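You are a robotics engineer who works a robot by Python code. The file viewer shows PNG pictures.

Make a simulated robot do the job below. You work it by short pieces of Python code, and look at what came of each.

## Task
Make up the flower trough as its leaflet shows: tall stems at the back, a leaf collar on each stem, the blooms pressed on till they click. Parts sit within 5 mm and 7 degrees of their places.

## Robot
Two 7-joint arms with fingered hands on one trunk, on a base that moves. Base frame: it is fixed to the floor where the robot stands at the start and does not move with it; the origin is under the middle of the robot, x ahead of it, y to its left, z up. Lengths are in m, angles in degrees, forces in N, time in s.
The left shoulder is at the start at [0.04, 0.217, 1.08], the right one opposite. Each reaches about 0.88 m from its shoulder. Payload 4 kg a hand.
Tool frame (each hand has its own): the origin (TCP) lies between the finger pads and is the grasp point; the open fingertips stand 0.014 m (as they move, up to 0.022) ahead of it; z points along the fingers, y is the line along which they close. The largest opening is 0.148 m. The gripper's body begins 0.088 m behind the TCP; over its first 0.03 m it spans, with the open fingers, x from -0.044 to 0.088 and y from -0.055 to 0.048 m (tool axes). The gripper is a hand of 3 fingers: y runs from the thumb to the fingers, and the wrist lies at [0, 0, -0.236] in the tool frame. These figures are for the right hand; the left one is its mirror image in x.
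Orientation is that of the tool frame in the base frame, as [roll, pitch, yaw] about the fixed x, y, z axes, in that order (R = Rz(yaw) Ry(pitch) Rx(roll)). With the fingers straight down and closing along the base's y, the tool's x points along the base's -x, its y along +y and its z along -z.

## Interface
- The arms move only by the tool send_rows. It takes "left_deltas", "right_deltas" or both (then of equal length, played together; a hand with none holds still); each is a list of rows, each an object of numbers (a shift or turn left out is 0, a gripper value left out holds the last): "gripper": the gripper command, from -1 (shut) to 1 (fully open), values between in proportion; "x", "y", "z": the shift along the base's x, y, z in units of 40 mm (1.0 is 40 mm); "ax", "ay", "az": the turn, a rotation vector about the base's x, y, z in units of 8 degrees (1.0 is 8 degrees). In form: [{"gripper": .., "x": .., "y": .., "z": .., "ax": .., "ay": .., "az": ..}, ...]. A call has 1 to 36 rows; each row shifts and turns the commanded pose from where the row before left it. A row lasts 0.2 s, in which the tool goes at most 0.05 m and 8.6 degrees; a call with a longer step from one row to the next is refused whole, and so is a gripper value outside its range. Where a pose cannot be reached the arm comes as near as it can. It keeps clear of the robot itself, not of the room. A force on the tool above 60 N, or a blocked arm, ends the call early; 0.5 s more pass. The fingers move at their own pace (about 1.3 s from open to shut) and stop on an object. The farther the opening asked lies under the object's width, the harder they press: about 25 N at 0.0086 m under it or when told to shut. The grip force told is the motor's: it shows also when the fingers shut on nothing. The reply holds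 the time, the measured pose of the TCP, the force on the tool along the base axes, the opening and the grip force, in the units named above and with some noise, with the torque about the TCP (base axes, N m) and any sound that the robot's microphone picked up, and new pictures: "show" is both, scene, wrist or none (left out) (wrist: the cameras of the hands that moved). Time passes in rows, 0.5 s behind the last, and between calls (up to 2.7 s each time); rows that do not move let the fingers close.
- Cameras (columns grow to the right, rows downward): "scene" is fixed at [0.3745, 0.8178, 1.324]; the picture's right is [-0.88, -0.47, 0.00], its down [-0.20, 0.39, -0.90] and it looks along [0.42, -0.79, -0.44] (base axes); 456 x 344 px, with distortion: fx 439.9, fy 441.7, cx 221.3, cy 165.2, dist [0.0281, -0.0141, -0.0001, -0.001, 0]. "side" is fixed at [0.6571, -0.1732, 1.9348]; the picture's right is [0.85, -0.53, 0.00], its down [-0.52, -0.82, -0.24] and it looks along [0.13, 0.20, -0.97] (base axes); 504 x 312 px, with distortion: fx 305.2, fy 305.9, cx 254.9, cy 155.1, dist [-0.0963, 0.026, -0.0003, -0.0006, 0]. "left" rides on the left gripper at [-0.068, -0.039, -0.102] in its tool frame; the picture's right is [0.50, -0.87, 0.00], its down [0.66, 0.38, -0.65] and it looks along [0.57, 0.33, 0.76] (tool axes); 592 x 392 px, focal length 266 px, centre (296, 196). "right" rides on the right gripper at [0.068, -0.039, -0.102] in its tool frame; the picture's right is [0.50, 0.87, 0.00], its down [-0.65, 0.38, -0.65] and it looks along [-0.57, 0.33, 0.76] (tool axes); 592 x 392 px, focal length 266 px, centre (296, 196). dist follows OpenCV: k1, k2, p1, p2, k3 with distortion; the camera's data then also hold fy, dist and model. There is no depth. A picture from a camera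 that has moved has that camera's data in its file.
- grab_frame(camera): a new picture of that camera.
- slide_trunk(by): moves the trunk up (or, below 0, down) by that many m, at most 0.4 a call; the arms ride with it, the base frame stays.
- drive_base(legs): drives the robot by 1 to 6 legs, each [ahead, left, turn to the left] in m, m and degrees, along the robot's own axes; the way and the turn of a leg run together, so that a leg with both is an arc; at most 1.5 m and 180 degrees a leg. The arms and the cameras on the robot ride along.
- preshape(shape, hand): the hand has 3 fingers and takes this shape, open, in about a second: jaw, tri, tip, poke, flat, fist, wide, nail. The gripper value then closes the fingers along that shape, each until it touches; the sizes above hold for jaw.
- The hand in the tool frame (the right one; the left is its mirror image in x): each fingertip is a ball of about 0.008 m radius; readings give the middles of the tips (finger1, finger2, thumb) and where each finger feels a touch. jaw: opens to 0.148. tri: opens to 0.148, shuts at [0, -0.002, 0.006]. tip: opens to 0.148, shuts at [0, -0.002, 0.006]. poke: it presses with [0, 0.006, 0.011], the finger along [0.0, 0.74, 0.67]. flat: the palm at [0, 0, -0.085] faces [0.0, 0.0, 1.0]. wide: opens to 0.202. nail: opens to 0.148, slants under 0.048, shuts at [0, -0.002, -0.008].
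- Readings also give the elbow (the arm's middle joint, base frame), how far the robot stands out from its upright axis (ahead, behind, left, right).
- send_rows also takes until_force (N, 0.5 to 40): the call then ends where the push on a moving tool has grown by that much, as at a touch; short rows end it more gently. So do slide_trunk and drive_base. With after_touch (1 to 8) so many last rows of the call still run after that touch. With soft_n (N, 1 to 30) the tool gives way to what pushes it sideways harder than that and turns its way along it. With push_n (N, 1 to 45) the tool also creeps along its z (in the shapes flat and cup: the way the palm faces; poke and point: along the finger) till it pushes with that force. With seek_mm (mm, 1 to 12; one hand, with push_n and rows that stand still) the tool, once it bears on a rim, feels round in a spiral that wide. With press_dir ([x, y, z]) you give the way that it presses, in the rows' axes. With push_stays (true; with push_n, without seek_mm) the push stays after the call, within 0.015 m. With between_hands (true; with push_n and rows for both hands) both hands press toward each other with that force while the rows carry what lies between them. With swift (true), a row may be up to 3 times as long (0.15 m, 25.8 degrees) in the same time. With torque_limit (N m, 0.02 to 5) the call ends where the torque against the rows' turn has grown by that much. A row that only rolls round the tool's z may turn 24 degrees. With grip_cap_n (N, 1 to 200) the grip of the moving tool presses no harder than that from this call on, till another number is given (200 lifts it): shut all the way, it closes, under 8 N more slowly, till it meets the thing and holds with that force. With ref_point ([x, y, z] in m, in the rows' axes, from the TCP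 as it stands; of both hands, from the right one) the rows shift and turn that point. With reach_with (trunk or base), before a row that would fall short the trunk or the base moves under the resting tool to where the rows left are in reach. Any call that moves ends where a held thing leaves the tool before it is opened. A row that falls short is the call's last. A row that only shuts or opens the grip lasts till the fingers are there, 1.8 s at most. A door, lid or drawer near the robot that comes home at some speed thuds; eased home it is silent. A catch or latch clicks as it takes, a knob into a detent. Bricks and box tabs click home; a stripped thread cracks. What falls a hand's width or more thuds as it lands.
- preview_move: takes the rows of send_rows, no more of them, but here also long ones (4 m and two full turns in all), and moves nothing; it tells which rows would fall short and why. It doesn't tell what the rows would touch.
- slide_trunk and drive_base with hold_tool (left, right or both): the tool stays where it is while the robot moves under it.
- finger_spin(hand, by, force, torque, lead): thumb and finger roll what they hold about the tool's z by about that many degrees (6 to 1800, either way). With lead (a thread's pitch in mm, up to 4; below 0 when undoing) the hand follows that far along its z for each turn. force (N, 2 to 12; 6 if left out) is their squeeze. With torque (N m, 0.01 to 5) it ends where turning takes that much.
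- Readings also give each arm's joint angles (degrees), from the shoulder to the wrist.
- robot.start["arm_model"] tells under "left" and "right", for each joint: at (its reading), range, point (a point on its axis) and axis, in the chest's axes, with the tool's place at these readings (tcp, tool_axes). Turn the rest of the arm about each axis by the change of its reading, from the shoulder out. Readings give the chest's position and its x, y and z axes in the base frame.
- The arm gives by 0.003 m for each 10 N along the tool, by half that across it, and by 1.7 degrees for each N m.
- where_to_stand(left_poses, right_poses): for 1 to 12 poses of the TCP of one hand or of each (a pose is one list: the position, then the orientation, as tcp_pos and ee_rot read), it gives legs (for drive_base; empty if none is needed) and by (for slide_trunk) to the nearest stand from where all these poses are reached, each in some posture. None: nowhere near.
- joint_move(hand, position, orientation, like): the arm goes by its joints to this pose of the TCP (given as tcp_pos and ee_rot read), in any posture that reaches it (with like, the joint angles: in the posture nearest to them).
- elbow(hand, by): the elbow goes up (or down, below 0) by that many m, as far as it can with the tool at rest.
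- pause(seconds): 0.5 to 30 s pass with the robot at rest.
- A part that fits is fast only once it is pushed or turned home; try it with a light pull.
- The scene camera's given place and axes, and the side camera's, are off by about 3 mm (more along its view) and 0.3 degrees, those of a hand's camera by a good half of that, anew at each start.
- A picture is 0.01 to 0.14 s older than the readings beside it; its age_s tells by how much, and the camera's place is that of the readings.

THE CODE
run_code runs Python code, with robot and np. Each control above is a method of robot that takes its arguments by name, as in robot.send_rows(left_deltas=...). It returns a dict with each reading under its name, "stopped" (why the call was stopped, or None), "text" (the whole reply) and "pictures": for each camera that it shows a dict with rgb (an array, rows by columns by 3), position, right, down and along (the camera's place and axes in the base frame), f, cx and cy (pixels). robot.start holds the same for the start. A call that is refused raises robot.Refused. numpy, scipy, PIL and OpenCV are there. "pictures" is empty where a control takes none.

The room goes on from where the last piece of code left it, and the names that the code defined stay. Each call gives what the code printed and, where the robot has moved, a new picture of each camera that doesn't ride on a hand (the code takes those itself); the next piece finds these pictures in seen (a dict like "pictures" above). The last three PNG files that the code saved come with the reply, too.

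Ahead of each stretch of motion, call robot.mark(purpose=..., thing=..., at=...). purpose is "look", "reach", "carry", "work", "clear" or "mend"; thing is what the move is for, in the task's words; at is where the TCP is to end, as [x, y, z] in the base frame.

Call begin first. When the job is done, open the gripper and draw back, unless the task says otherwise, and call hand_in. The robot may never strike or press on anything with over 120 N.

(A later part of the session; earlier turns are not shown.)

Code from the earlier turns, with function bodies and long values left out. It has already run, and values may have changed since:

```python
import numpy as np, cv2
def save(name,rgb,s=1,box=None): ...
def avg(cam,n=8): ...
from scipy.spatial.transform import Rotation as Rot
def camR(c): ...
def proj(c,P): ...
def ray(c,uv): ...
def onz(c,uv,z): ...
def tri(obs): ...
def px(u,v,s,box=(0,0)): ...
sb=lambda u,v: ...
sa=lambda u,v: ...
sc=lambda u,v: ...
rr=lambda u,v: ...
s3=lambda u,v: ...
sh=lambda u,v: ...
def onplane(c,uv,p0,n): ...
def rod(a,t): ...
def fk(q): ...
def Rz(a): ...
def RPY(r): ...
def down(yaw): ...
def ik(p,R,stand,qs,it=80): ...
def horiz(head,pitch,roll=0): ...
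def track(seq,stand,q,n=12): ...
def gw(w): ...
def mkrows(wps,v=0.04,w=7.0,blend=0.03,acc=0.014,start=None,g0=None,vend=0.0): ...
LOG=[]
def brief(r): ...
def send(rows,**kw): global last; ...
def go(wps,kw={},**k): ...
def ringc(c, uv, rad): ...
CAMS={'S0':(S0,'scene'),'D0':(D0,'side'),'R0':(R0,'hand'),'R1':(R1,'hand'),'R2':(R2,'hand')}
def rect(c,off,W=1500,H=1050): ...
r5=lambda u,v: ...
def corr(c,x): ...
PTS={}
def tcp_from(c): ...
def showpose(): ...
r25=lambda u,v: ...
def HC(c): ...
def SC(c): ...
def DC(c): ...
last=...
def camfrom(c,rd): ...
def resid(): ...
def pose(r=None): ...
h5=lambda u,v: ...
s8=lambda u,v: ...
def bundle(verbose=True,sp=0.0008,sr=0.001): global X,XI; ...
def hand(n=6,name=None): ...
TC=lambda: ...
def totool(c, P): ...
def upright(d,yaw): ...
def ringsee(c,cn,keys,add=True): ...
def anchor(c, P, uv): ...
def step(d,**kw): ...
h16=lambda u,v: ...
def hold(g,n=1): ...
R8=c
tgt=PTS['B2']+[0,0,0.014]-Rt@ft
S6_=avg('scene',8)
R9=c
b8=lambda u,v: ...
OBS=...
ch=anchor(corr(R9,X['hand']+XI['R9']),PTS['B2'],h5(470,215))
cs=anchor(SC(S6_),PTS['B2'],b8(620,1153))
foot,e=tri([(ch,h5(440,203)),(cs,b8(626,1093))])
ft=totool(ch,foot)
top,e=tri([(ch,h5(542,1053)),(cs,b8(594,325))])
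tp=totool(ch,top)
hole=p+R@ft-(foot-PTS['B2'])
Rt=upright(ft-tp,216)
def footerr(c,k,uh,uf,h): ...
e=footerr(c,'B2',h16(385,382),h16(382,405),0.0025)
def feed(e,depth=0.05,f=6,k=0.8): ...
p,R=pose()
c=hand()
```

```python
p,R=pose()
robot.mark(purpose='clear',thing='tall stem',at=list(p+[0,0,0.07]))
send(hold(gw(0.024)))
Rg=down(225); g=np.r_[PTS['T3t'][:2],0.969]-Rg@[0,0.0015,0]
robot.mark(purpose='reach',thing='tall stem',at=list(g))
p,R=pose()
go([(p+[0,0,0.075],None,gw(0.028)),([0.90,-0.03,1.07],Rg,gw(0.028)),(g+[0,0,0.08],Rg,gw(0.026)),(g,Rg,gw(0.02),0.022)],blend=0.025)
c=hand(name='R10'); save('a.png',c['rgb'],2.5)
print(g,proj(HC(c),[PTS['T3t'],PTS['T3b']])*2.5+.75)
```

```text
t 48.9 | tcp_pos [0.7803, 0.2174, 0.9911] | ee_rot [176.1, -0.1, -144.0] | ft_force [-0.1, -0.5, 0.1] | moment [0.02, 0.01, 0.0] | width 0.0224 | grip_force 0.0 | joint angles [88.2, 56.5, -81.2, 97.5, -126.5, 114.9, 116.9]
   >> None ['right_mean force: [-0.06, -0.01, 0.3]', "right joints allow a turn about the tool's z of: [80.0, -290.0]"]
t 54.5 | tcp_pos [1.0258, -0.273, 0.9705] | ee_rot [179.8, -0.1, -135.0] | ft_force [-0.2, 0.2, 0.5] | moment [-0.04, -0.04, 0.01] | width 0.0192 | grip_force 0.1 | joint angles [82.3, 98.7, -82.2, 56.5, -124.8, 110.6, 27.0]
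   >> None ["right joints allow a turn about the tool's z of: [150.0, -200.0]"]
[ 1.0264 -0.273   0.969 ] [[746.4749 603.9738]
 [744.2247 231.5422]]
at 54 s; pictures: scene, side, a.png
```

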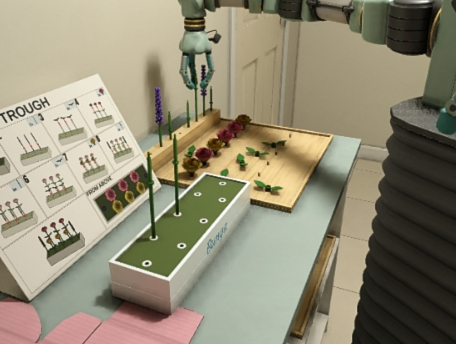

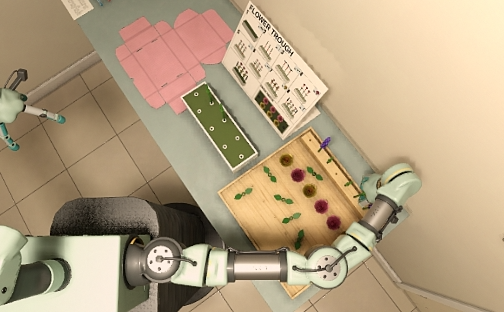

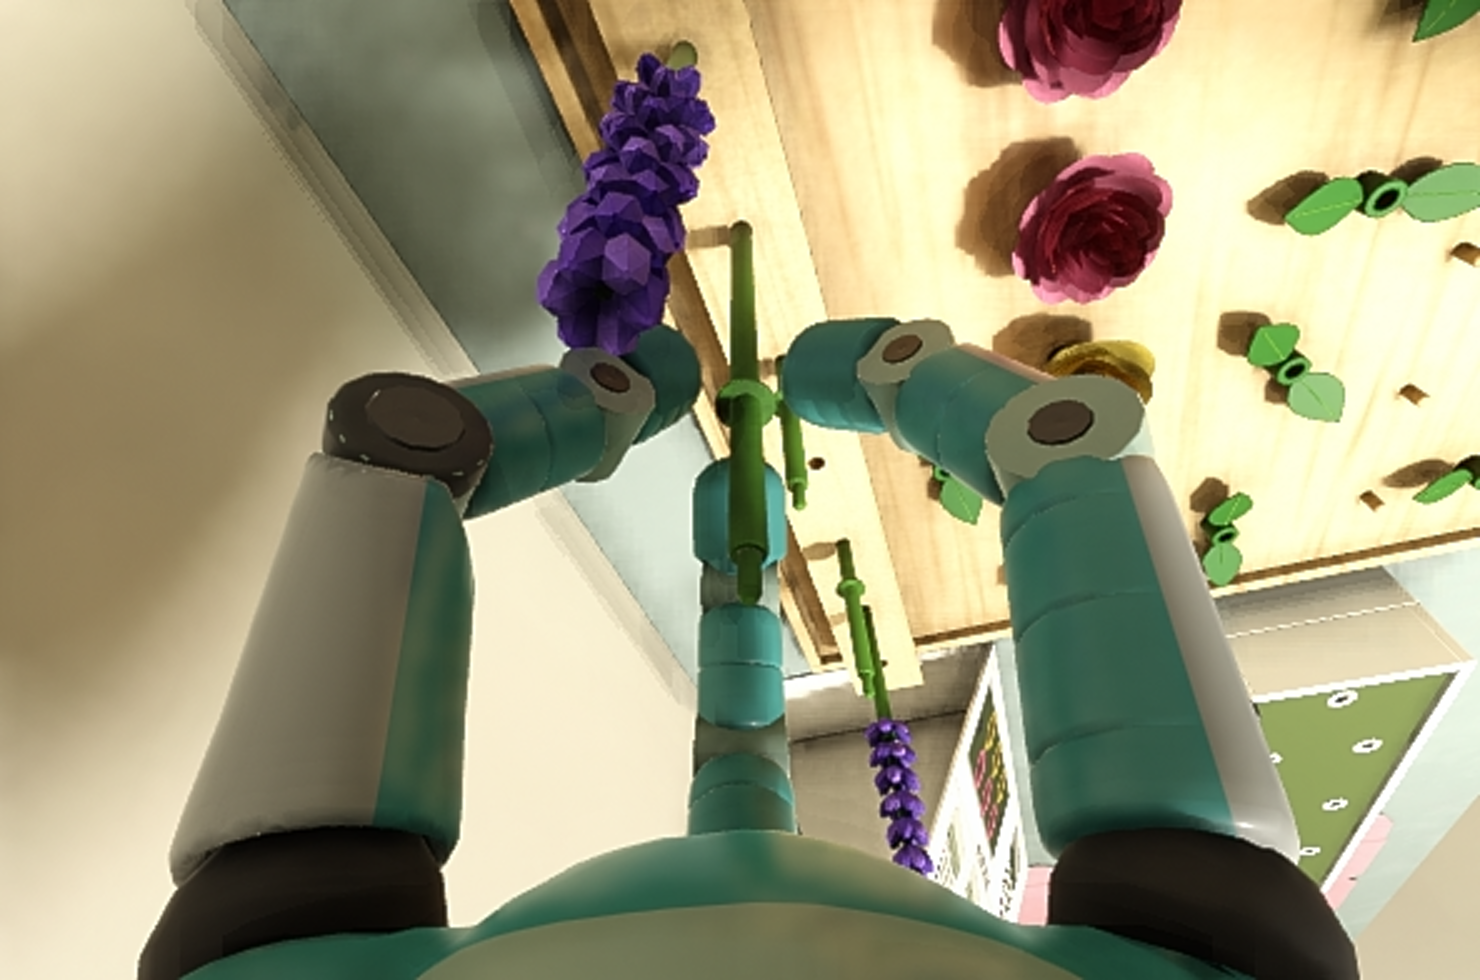

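```python
R10=c
OBS+=[('R10','T3t',r25(749,593),0.6),('R10','T3b',r25(741,232),0.5),('R10','C4',r25(1383,198),0.3),('R10','C3',r25(1294,371),0.3),('R10','C2',r25(1224,537),0.3),('R10','S2t',r25(799,502),0.5),('R10','S1t',r25(869,692),0.5),('R10','T2b',r25(817,463),0.3),('R10','S1b',r25(842,543),0.5),('R10','R',ringc(R10,r25(1342,698),7),0.3),('R10','F3',ringc(R10,r25(1367,745),7),0.3),('R10','F2',ringc(R10,r25(1335,804),6),0.3),('R10','V2b',r25(682,54),0.5)]
send(hold(-1,2),grip_cap_n=10); print(last['right_fingertips'])
robot.mark(purpose='carry',thing='tall stem',at=[0.785,0.133,0.99])
p,R=pose(); ft=np.array([0.0009,-0.0088,0.1625]); tp=np.array([0.0006,0.005,-0.035]); Rt=upright(ft-tp,216); tgt=PTS['B3']+[0,0,0.006]-Rt@ft
go([(p+[0,0,0.05],None,-1,0.018),(p+[-0.012,0.003,0.085],None,-1,0.03),([0.90,-0.13,1.068],Rt,-1),(tgt+[0.004,-0.015,0.028],Rt,-1),(tgt+[0,0,0.008],Rt,-1,0.012),(tgt,Rt,-1,0.006)],blend=0.02)
c=hand(name='R11'); save('a.png',c['rgb'],5,(200,30,400,280)); save('c.png',c['rgb'],16,(265,45,315,100))
S7_=avg('scene',8); save('b.png',S7_['rgb'],8,(130,60,250,250))
```

```text
t 55.8 | tcp_pos [1.0251, -0.2718, 0.9705] | ee_rot [179.8, -0.1, -135.0] | ft_force [0.8, 0.3, -0.8] | moment [-0.01, 0.02, 0.03] | width 0.0017 | grip_force 10.4 | joint angles [82.3, 98.6, -82.2, 56.3, -124.8, 110.6, 26.8]
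   >> None ['right_mean force: [-0.19, 0.26, 0.01]', 'right_touch: [[0.0033, 0.0031, 0.0056], [-0.0029, 0.003, 0.0052], [0.0005, -0.0008, 0.0061]]', "right joints allow a turn about the tool's z of: [150.0, -200.0]"]
[[0.0084, 0.0052, 0.0057], [-0.0082, 0.0046, 0.0062], [-0.0004, -0.0065, 0.0056]]
t 60.5 | tcp_pos [0.7843, 0.1324, 1.0326] | ee_rot [176.0, 0.3, -143.8] | ft_force [-0.1, -0.1, -1.0] | moment [0.03, 0.0, 0.0] | width 0.0019 | grip_force 10.0 | joint angles [81.6, 68.0, -64.9, 109.3, -133.0, 130.1, 108.0]
   >> None ['right_touch: [[0.0034, 0.0033, 0.0044], [-0.003, 0.0028, 0.0059], [0.0005, -0.0014, 0.0067]]', "right joints allow a turn about the tool's z of: [80.0, -290.0]"]
at 60 s; pictures: scene, side, a.png, c.png, b.png
```

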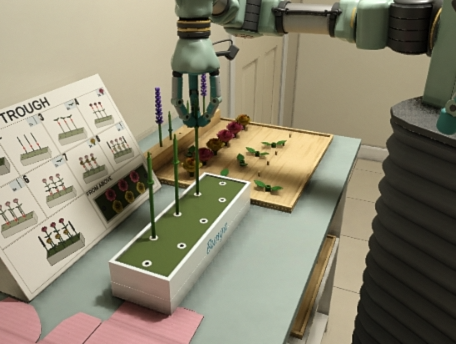

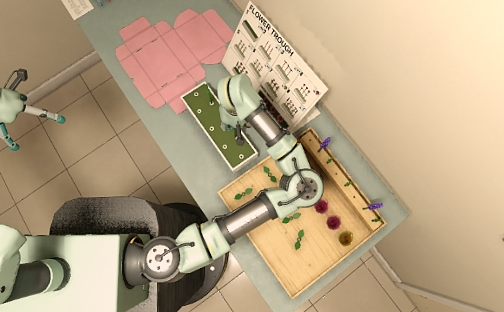

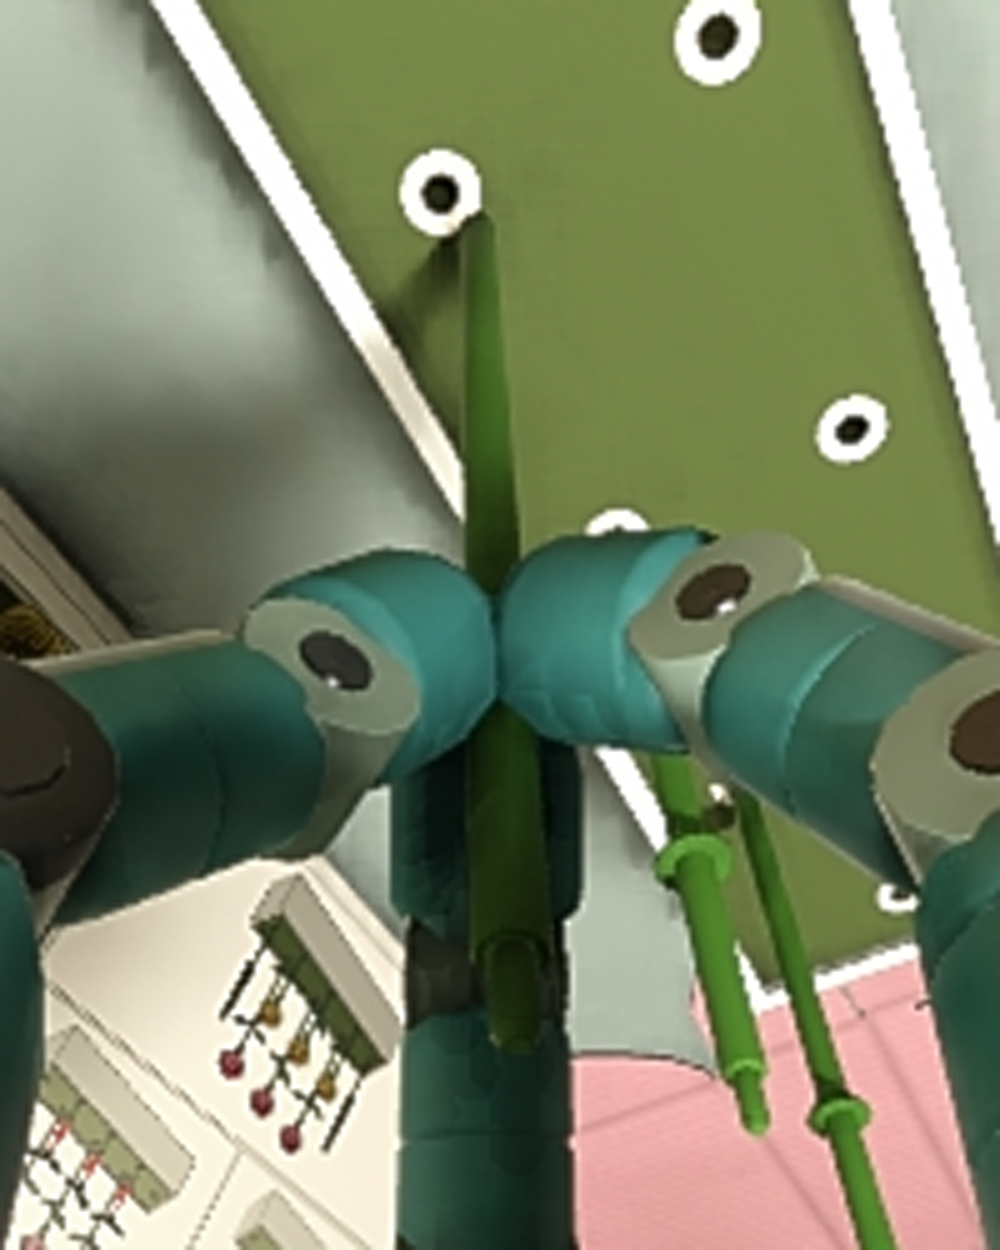

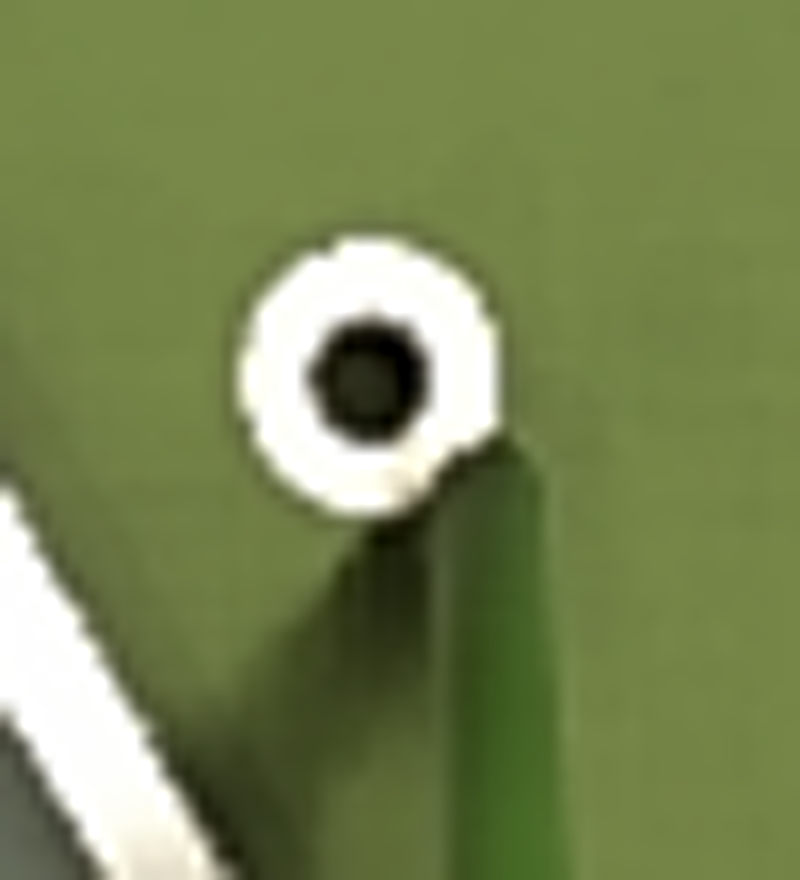

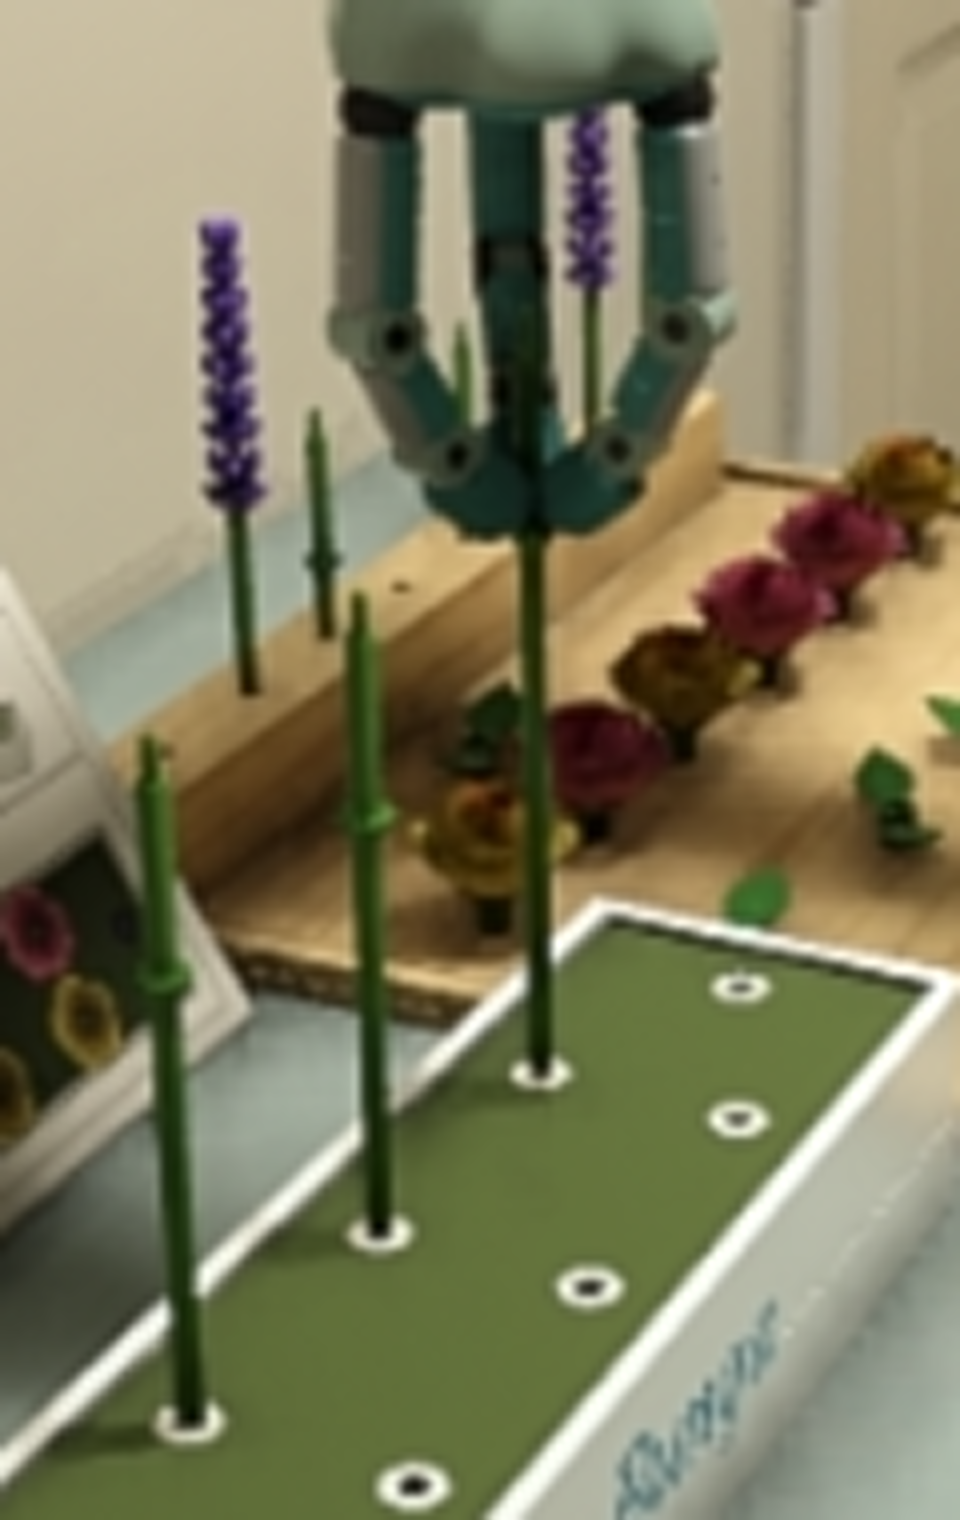

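```python
R11=c; b8=lambda u,v:px(u,v,8,(130,60))
OBS+=[('R11','B3',h16(370,378),0.3),('R11','F3',h5(718,37),0.3),('R11','F2',h5(852,428),0.3),('R11','A2t',h5(756,1122),0.4),('S0','A2t',b8(359,596),0.5),('R11','A2m',h5(694,860),0.4),('S0','A2m',b8(368,818),0.4),('R11','A1m',h5(839,1115),0.4)]
s=bundle(False); print([(k,PTS[k]) for k in ['A1t','A2t','B1','B2','B3','C2','C3','C4','C1']])
ch=anchor(corr(R11,X['hand']+XI['R11']),PTS['B3'],h16(370,378))
foot=onz(ch,h16(492,490),PTS['B3'][2]+0.0048); ft=totool(ch,foot); print((foot-PTS['B3'])*1000,ft)
tp=onz(TC(),h5(516,1032),ft[2]-0.1975); print(tp)
p,R=pose(); hole=p+R@ft-(foot-PTS['B3']); Rt=upright(ft-np.array([0,0.0018,0.006]),216)
go([(hole+[0,0,0.003]-Rt@ft,Rt,-1,0.004)])
p,R=pose(); print('foot rel',(p+R@ft-hole)*1000)
c=hand(); save('a.png',c['rgb'],16,(265,45,315,100))
```

```text
[('A1t', array([0.7734, 0.2999, 1.0277])), ('A2t', array([0.7784, 0.2146, 1.0271])), ('B1', array([0.7723, 0.3041, 0.8654])), ('B2', array([0.7775, 0.2189, 0.8653])), ('B3', array([0.7827, 0.134 , 0.8651])), ('C2', array([ 0.8166, -0.0375,  0.8194])), ('C3', array([ 0.8079, -0.1402,  0.8198])), ('C4', array([ 0.7957, -0.2122,  0.8197])), ('C1', array([ 0.6954, -0.0459,  0.8191]))]
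[-4.4193  7.2849  4.8   ] [ 0.0002 -0.0001  0.1631]
[-0.0002  0.0032 -0.0344]
t 61.8 | tcp_pos [0.7851, 0.1315, 1.0314] | ee_rot [179.3, -0.2, -144.0] | ft_force [0.4, 0.7, -0.4] | moment [-0.03, 0.03, -0.01] | width 0.0019 | grip_force 10.2 | joint angles [84.0, 66.4, -68.2, 108.8, -136.1, 133.6, 107.0]
   >> None ['right_touch: [[0.003, 0.0038, 0.0056], [-0.0039, 0.0021, 0.0063], [0.0003, -0.0011, 0.0054]]', "right joints allow a turn about the tool's z of: [80.0, -290.0]"]
foot rel [ 0.7799 -2.0209  3.2232]
at 62 s; pictures: scene, side, a.png
```

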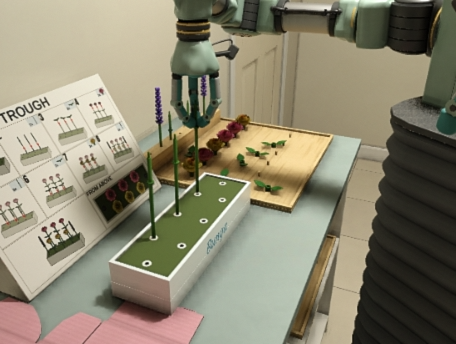

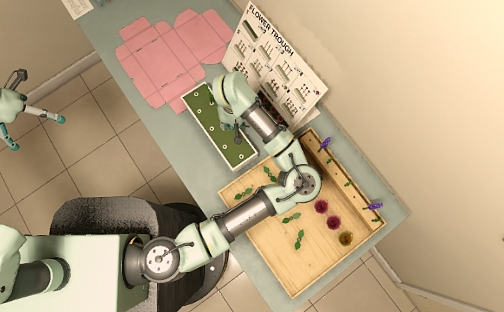

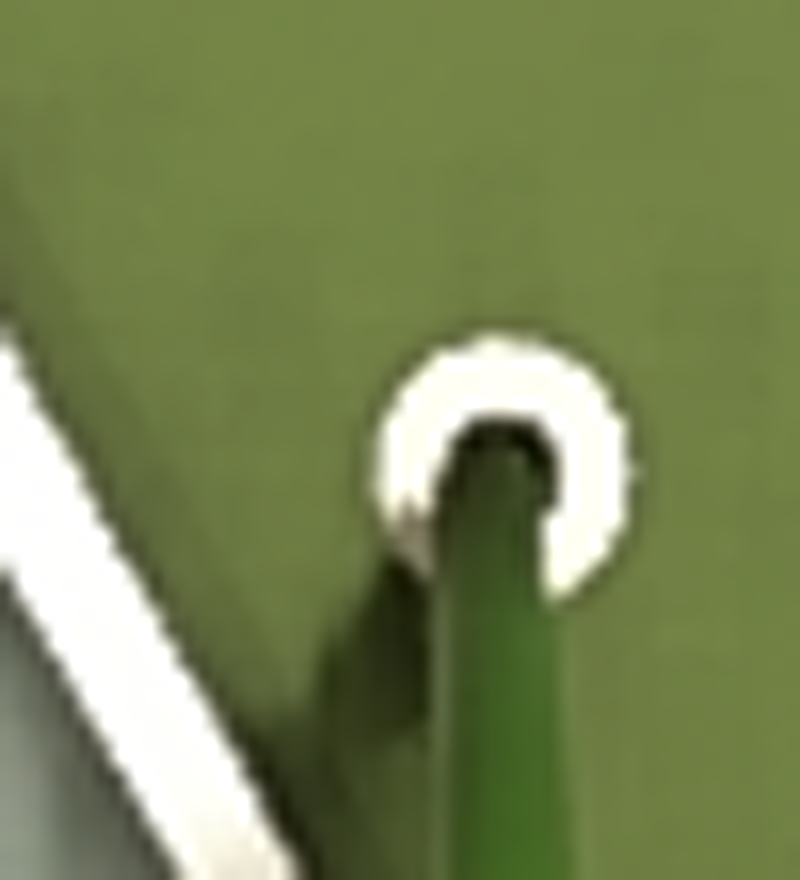

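```python
e=footerr(c,'B3',h16(504,474),h16(491,492),0.003)
robot.mark(purpose='work',thing='tall stem',at=list(pose()[0]-[0,0,0.038]))
feed(e)
p,R=pose(); print('foot rel',(p+R@ft-hole)*1000)
c=hand(); save('a.png',c['rgb'],2.5)
save('b.png',R10['rgb'],8,(480,40,592,180)); save('c.png',R8['rgb'],10,(330,55,420,145))
```

```text
err [ 0.804  -0.2082  3.    ]
t 64.8 | tcp_pos [0.7854, 0.1327, 0.9914] | ee_rot [179.2, -0.1, -144.0] | ft_force [0.1, -0.7, 1.7] | moment [0.0, 0.0, 0.01] | width 0.0024 | grip_force 10.7 | joint angles [77.0, 66.8, -66.7, 109.8, -135.9, 127.0, 110.7]
   >> stopped in row 12 (right hand): the force on the tool changed by as much as was asked; the commanded pose now lies on the row's line, as far along as the tool got ['right_touch: [[0.0026, 0.0027, 0.0051], [-0.004, 0.0028, 0.0063], [-0.0002, -0.0011, 0.0068]]', "right joints allow a turn about the tool's z of: [80.0, -290.0]", "stopped in row 12 (right hand): the force on the tool changed by as much as was asked; the commanded pose now lies on the row's line, as far along as the tool got"]
foot rel [  1.1429  -0.4234 -36.7744]
at 65 s; pictures: scene, side, a.png, b.png, c.png
```

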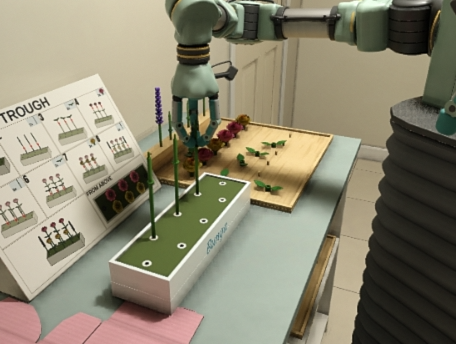

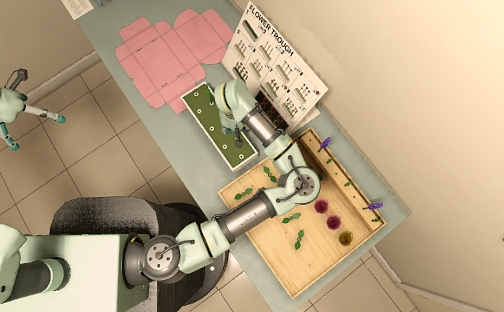

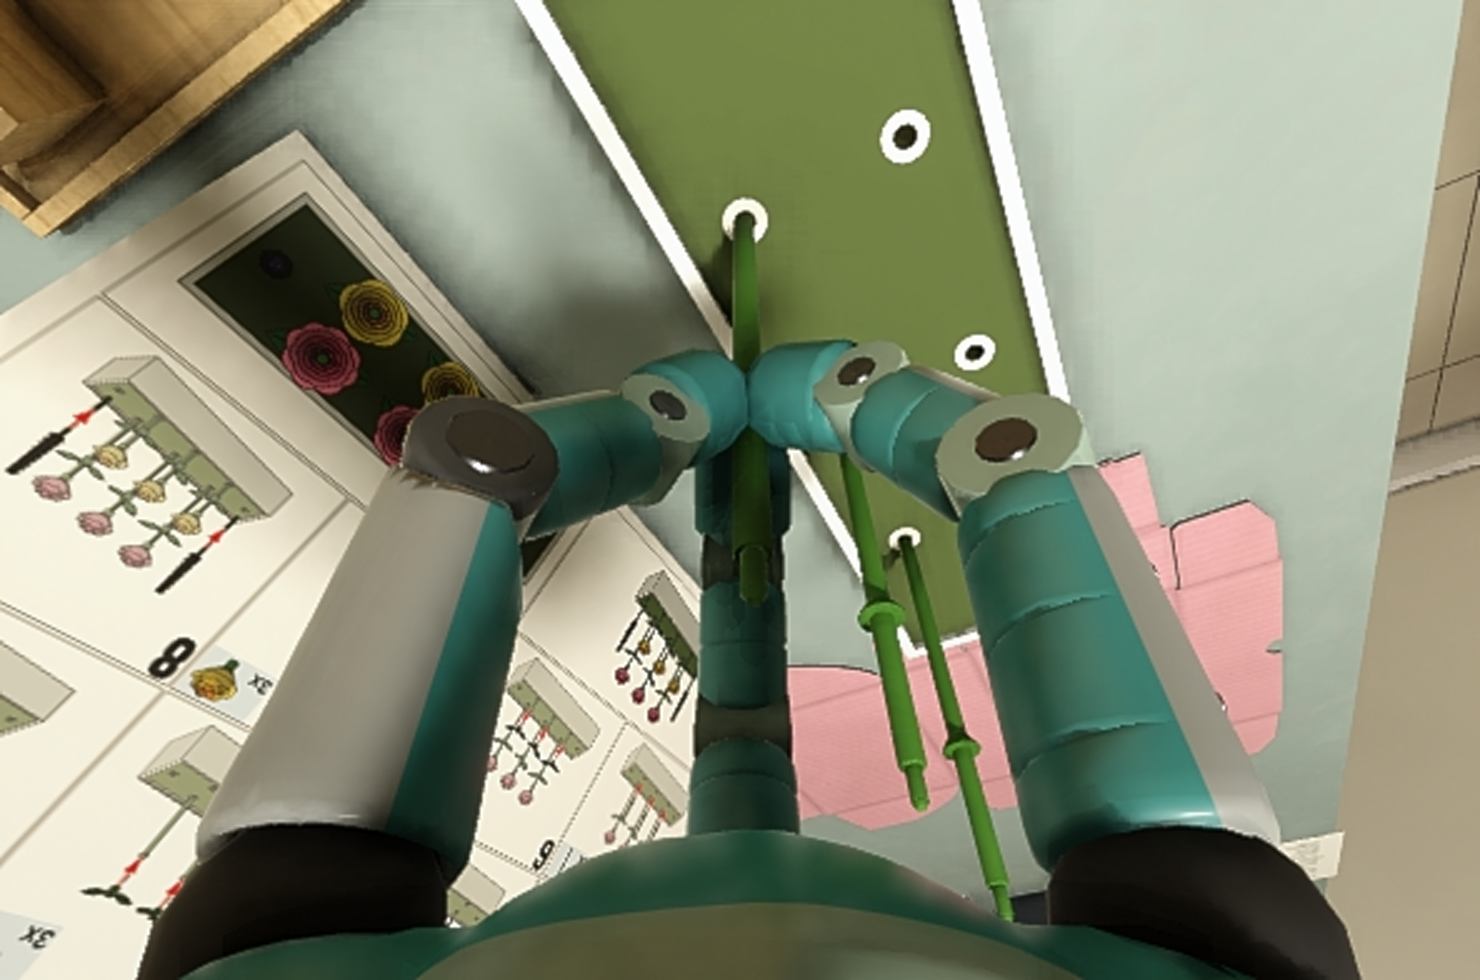

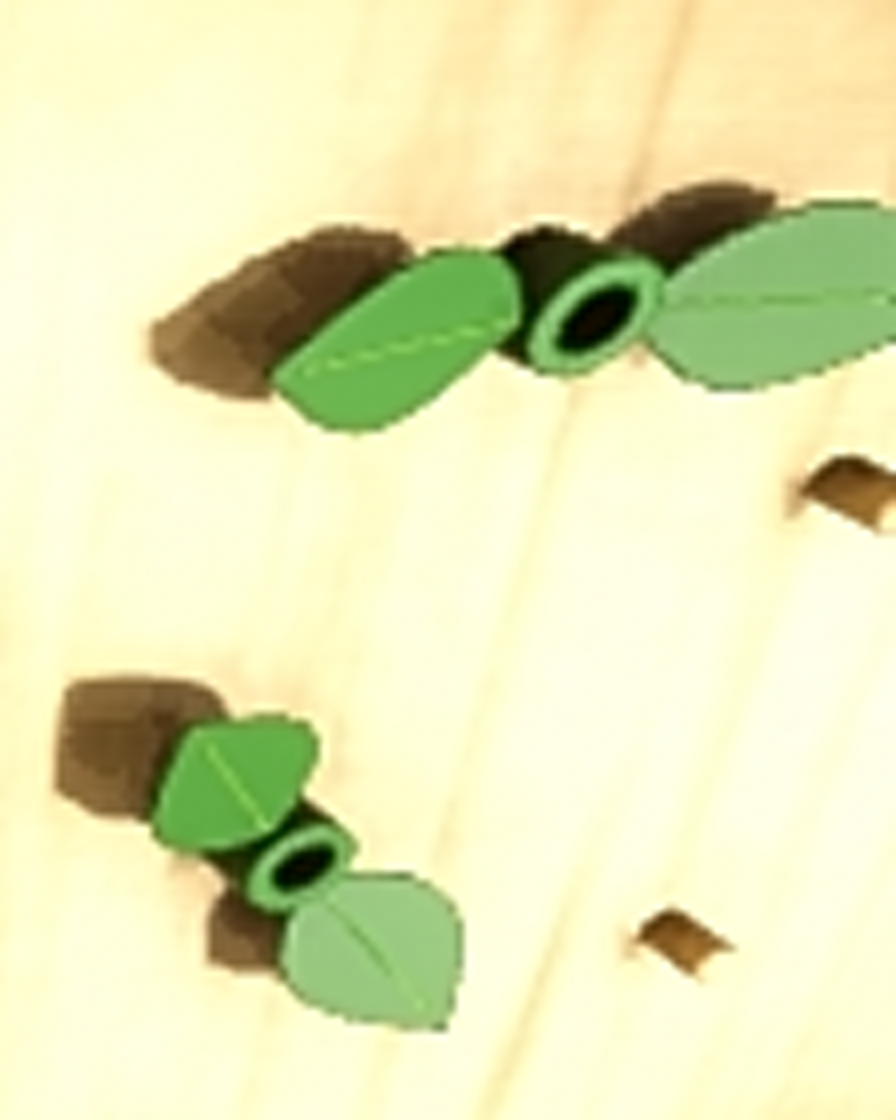

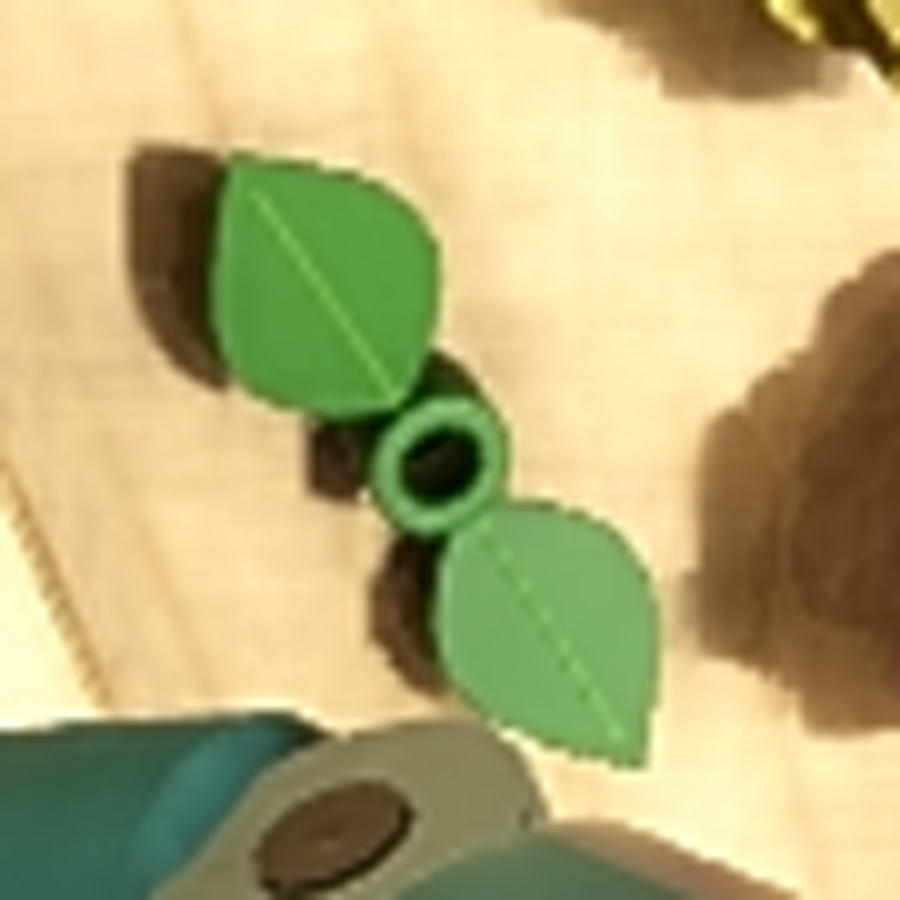

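```python
R12=c; CAMS['R12']=(R12,'hand')
OBS+=[('R12','B3',r25(745,220),0.3),('R12','F3',ringc(R12,r25(905,136),12),0.3),('R12','F2',ringc(R12,r25(975,352),9),0.3),('R12','B1',r25(904,538),0.4),('R12','A2t',r25(921,803),0.5),('R12','A2m',r25(881,615),0.4),('R12','A1m',r25(960,746),0.4)]
s=bundle(False)
def CC(n): return corr(CAMS[n][0],X[CAMS[n][1]]+(XI[n] if n in XI else 0))
tips={'C1':((372,993),(462,942)),'C2':((524,831),(578,912)),'C3':((569,983),(666,1014)),'C4':((611,1111),(705,1069)),'C5':((683,1250),(714,1147)),'C6':((735,836),(814,900))}
AXS={}
for k,(a,b) in tips.items():
    A_=onz(CC('D0'),sb(*a),0.828); B_=onz(CC('D0'),sb(*b),0.828); d=B_-A_; AXS[k]=np.degrees(np.arctan2(d[1],d[0]))%180; print(k,PTS[k],AXS[k].round(1),np.linalg.norm(d),(A_+B_)/2)
k8=lambda u,v:px(u,v,8,(480,40))
print('C3 tips',tri([(CC('R10'),k8(445,1026)),(CC('S0'),sc(940,912)),(CC('R0'),r5(582,428))]),tri([(CC('R10'),k8(192,727)),(CC('S0'),sc(876,826)),(CC('R0'),r5(408,441))]))
print('C4 tip',tri([(CC('R10'),k8(274,377)),(CC('S0'),sc(925,777)),(CC('R0'),r5(290,408))]))
c10=CC('R10'); P=PTS['C4']
print(proj(c10,[P-[0,0,h] for h in (0,0.010,0.012,0.014,0.016)]), k8(597,316),k8(545,280))
print('tray pts',tri([(CC('R10'),k8(835,480)),(CC('S0'),sc(1169,838))]),tri([(CC('R10'),k8(660,930)),(CC('S0'),sc(1104,918))]))
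pins=[onz(CC('D0'),sb(*p),0.81) for p in [(462,932),(518,1006),(574,1085),(629,1163),(749,1325)]]; print(pins)
c8=CC('R8'); k10=lambda u,v:px(u,v,10,(330,55))
for p,z in [((230,152),0.828),((642,768),0.828),((440,275),0.823),((225,385),0.823),((372,466),0.8195),((508,466),0.8195),((440,466),0.8195)]: print(onz(c8,k10(*p),z))
```

```text
C1 [ 0.6954 -0.0459  0.8192] 177.5 0.07493748880684385 [ 0.6963 -0.0457  0.828 ]
C2 [ 0.8166 -0.0374  0.8194] 90.7 0.0720590919757058 [ 0.8169 -0.0379  0.828 ]
C3 [ 0.8079 -0.1401  0.8198] 130.0 0.07356386961736712 [ 0.8072 -0.1422  0.828 ]
C4 [ 0.7956 -0.2121  0.8197] 171.1 0.07432884200050675 [ 0.7961 -0.2124  0.828 ]
C5 [ 0.7783 -0.2909  0.8199] 39.2 0.07487332804068797 [ 0.7786 -0.2909  0.828 ]
C6 [ 0.9589 -0.1226  0.818 ] 107.6 0.07455642700471955 [ 0.9587 -0.1242  0.828 ]
C3 tips (array([ 0.7852, -0.1116,  0.826 ]), array([ 0.7446, -0.3302, -2.0916,  1.2016, -0.3069,  0.3542])) (array([ 0.8309, -0.1706,  0.8247]), array([ 0.1105, -0.0643, -0.2257,  0.4672, -0.1276,  0.2806]))
C4 tip (array([ 0.8331, -0.2172,  0.8257]), array([-0.0259, -0.3384,  0.1139,  0.0389,  0.5445,  0.6334]))
[[552.8864  78.9212]
 [545.112   75.5678]
 [543.6127  74.921 ]
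 [542.1312  74.282 ]
 [540.6671  73.6505]] [554.1875  79.0625] [547.6875  74.5625]
tray pts (array([ 0.7574, -0.183 ,  0.8195]), array([  2.4626,  -0.9927, -10.1514,   4.5337])) (array([ 0.7547, -0.1183,  0.8211]), array([  3.19  ,  -1.5291, -10.6956,   3.6932]))
[array([ 0.7389, -0.0389,  0.81  ]), array([ 0.7447, -0.1071,  0.81  ]), array([ 0.7484, -0.1772,  0.81  ]), array([ 0.7518, -0.2451,  0.81  ]), array([ 0.762 , -0.3855,  0.81  ])]
[ 0.9702 -0.1613  0.828 ]
[ 0.9485 -0.0884  0.828 ]
[ 0.9553 -0.1418  0.823 ]
[ 0.9758 -0.1401  0.823 ]
[ 0.9649 -0.1255  0.8195]
[ 0.953  -0.1202  0.8195]
[ 0.959  -0.1229  0.8195]
at 65 s; pictures: none, as the robot has not moved
```

```python
def uaz(a): return np.array([np.cos(np.radians(a)),np.sin(np.radians(a)),0])
def lean(psi,tau,az=None):
    az=psi-30 if az is None else az
    return Rot.from_rotvec(np.radians(tau)*uaz(az+90)).as_matrix()@down(psi)
ZT=0.8095; F1=np.array([np.sqrt(3)/2,0.5,0])
def collar_pose(P,psi,tau=10,rc=0.0217):
    R=lean(psi,tau); lone=np.r_[P[:2],ZT+0.009]+0.0145*uaz(psi-30)
    return lone-R@(rc*F1+[0,0,0.006]),R
p,R=pose()
robot.mark(purpose='clear',thing='tall stem',at=list(p+[0,0,0.07]))
send(hold(gw(0.024)))
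g,Rg=collar_pose(PTS['C2'],210.7)
robot.mark(purpose='reach',thing='leaf collar',at=list(g))
p,R=pose()
go([(p+[0,0,0.072],None,gw(0.028)),([0.805,0.02,1.04],None,gw(0.036)),(g+[0,0,0.10],Rg,gw(0.042)),(g+[0,0,0.022],Rg,gw(0.042),0.025)],blend=0.022)
c=hand(name='R13'); save('a.png',c['rgb'],2.5)
print(g,proj(HC(c),[PTS['C2']])*2.5+.75)
S8_=avg('scene',8); save('b.png',S8_['rgb'],8,(130,60,280,250))
```

```text
t 66.0 | tcp_pos [0.785, 0.1326, 0.9901] | ee_rot [179.2, -0.1, -144.0] | ft_force [-0.4, 0.2, 0.2] | moment [0.02, -0.02, -0.01] | width 0.0246 | grip_force 0.1 | joint angles [76.8, 66.8, -66.7, 110.0, -135.9, 126.9, 110.9]
   >> None ['right_mean force: [-0.14, 0.19, 0.64]', "right joints allow a turn about the tool's z of: [80.0, -290.0]"]
t 69.3 | tcp_pos [0.8202, -0.0383, 0.8497] | ee_rot [-175.0, 8.8, -149.1] | ft_force [0.0, -0.5, 0.5] | moment [0.05, -0.03, -0.02] | width 0.0428 | grip_force 0.0 | joint angles [60.1, 92.3, -85.6, 124.4, -138.7, 82.3, 134.6]
   >> None ["right joints allow a turn about the tool's z of: [30.0, -300.0]"]
[ 0.8224 -0.0373  0.8282] [[776.1884 356.567 ]]
at 69 s; pictures: scene, side, a.png, b.png
```

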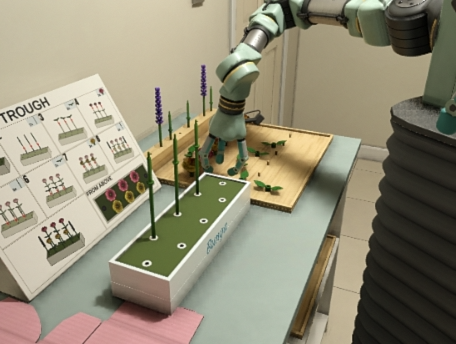

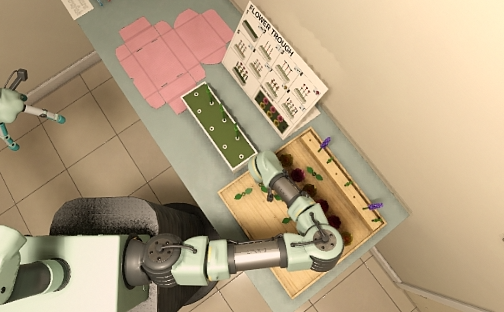

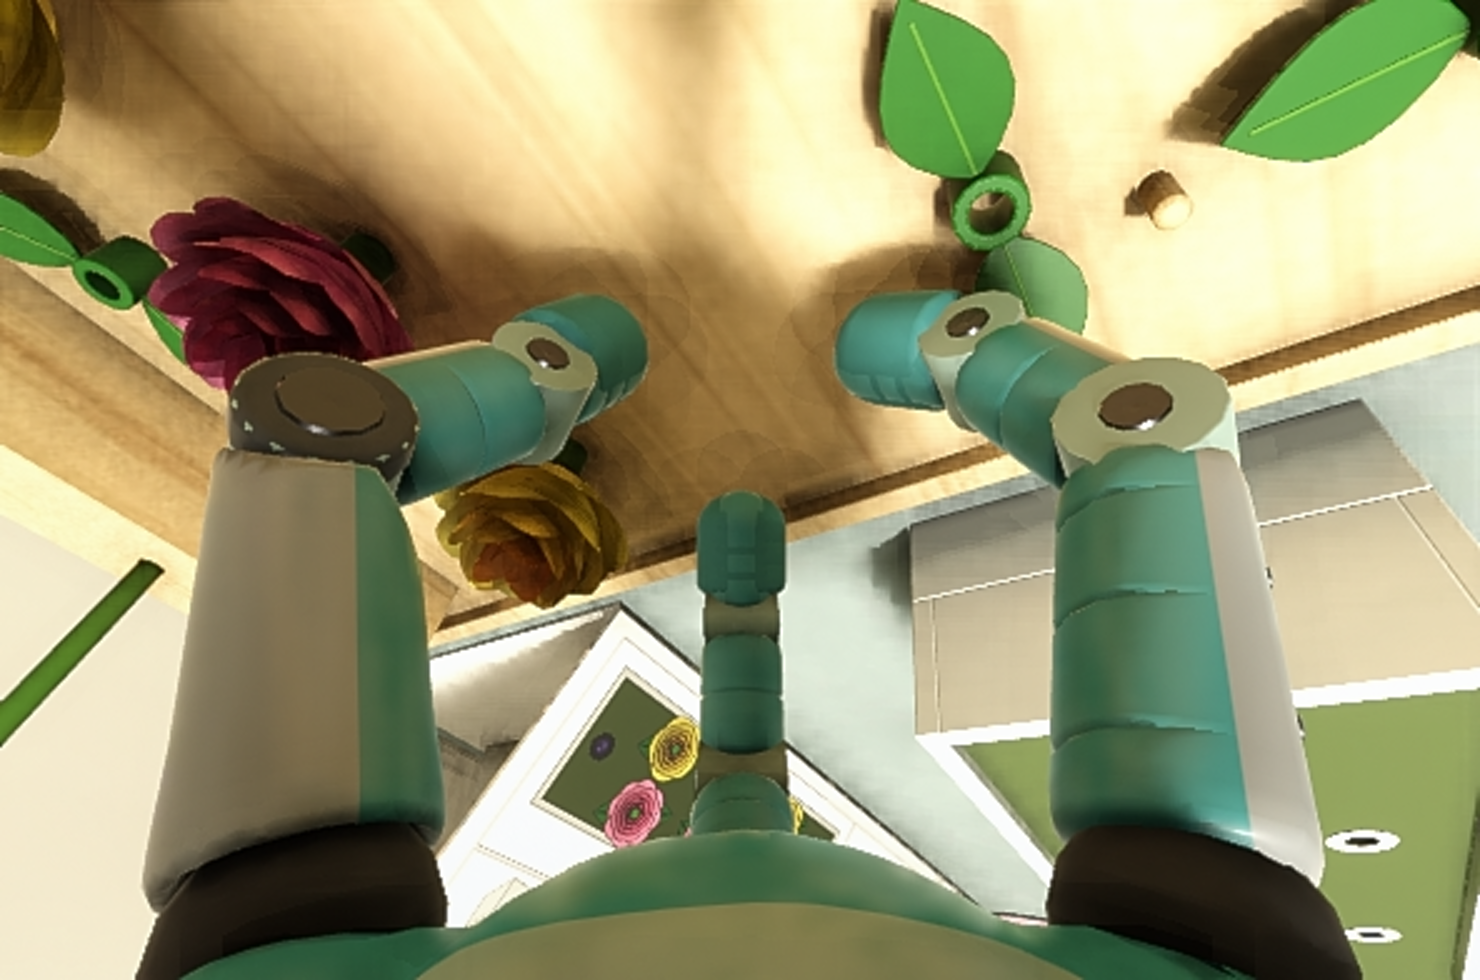

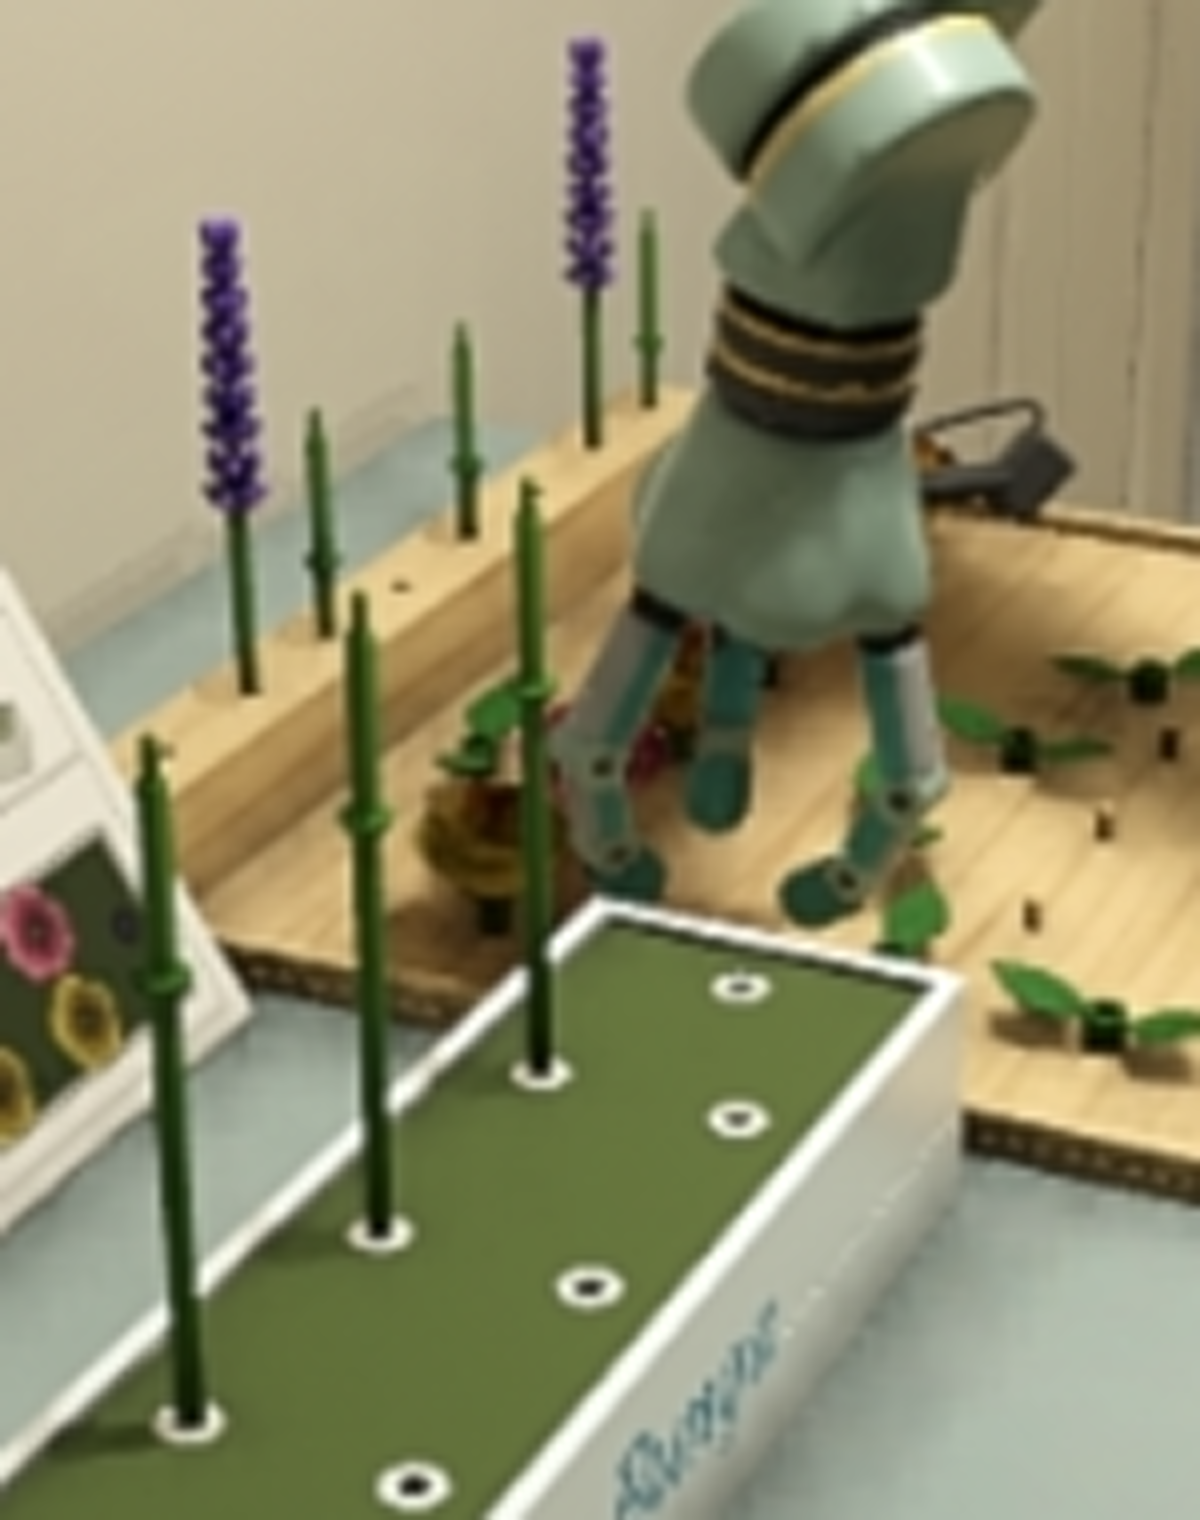

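```python
R13=c
print(last['chest position'],last['trunk travel left (down, up)'],LOG[-2]['chest position'])
OBS+=[('R13','C6',r25(103,283),0.5),('R13','R',r25(1362,841),0.5),('R13','V1b',r25(150,569),0.6)]
s=bundle(False)
c13=CC('R13')
P=onz(c13,r25(990,211),0.8195); print('hub',P, 'tip',onz(c13,r25(905,0),0.826),'vein',onz(c13,r25(913,24),0.8255),onz(c13,r25(973,172),0.8195),'C1 tip',onz(c13,r25(1223,144),0.826),'pin',onz(c13,r25(1171,209),0.8175))
print(proj(c13,[P-[0,0,h] for h in (0,0.008,0.010,0.012)])*2.5+.75)
save('a.png',R13['rgb'],8,(330,0,490,150))
D1=avg('side',6); save('b.png',D1['rgb'],8,(215,130,385,300))
```

```text
[0.2409, -0.0511, 1.1965] [-0.368, 0.137] [0.2405, -0.0497, 1.1968]
hub [ 0.7898 -0.0588  0.8195] tip [ 0.7918 -0.0909  0.826 ] vein [ 0.7918 -0.0881  0.8255] [ 0.7904 -0.0655  0.8195] C1 tip [ 0.7617 -0.0578  0.826 ] pin [ 0.7664 -0.0469  0.8175]
[[990.0117 211.0023]
 [984.6095 190.0993]
 [983.3449 185.206 ]
 [982.112  180.4355]]
at 69 s; pictures: a.png, b.png
```

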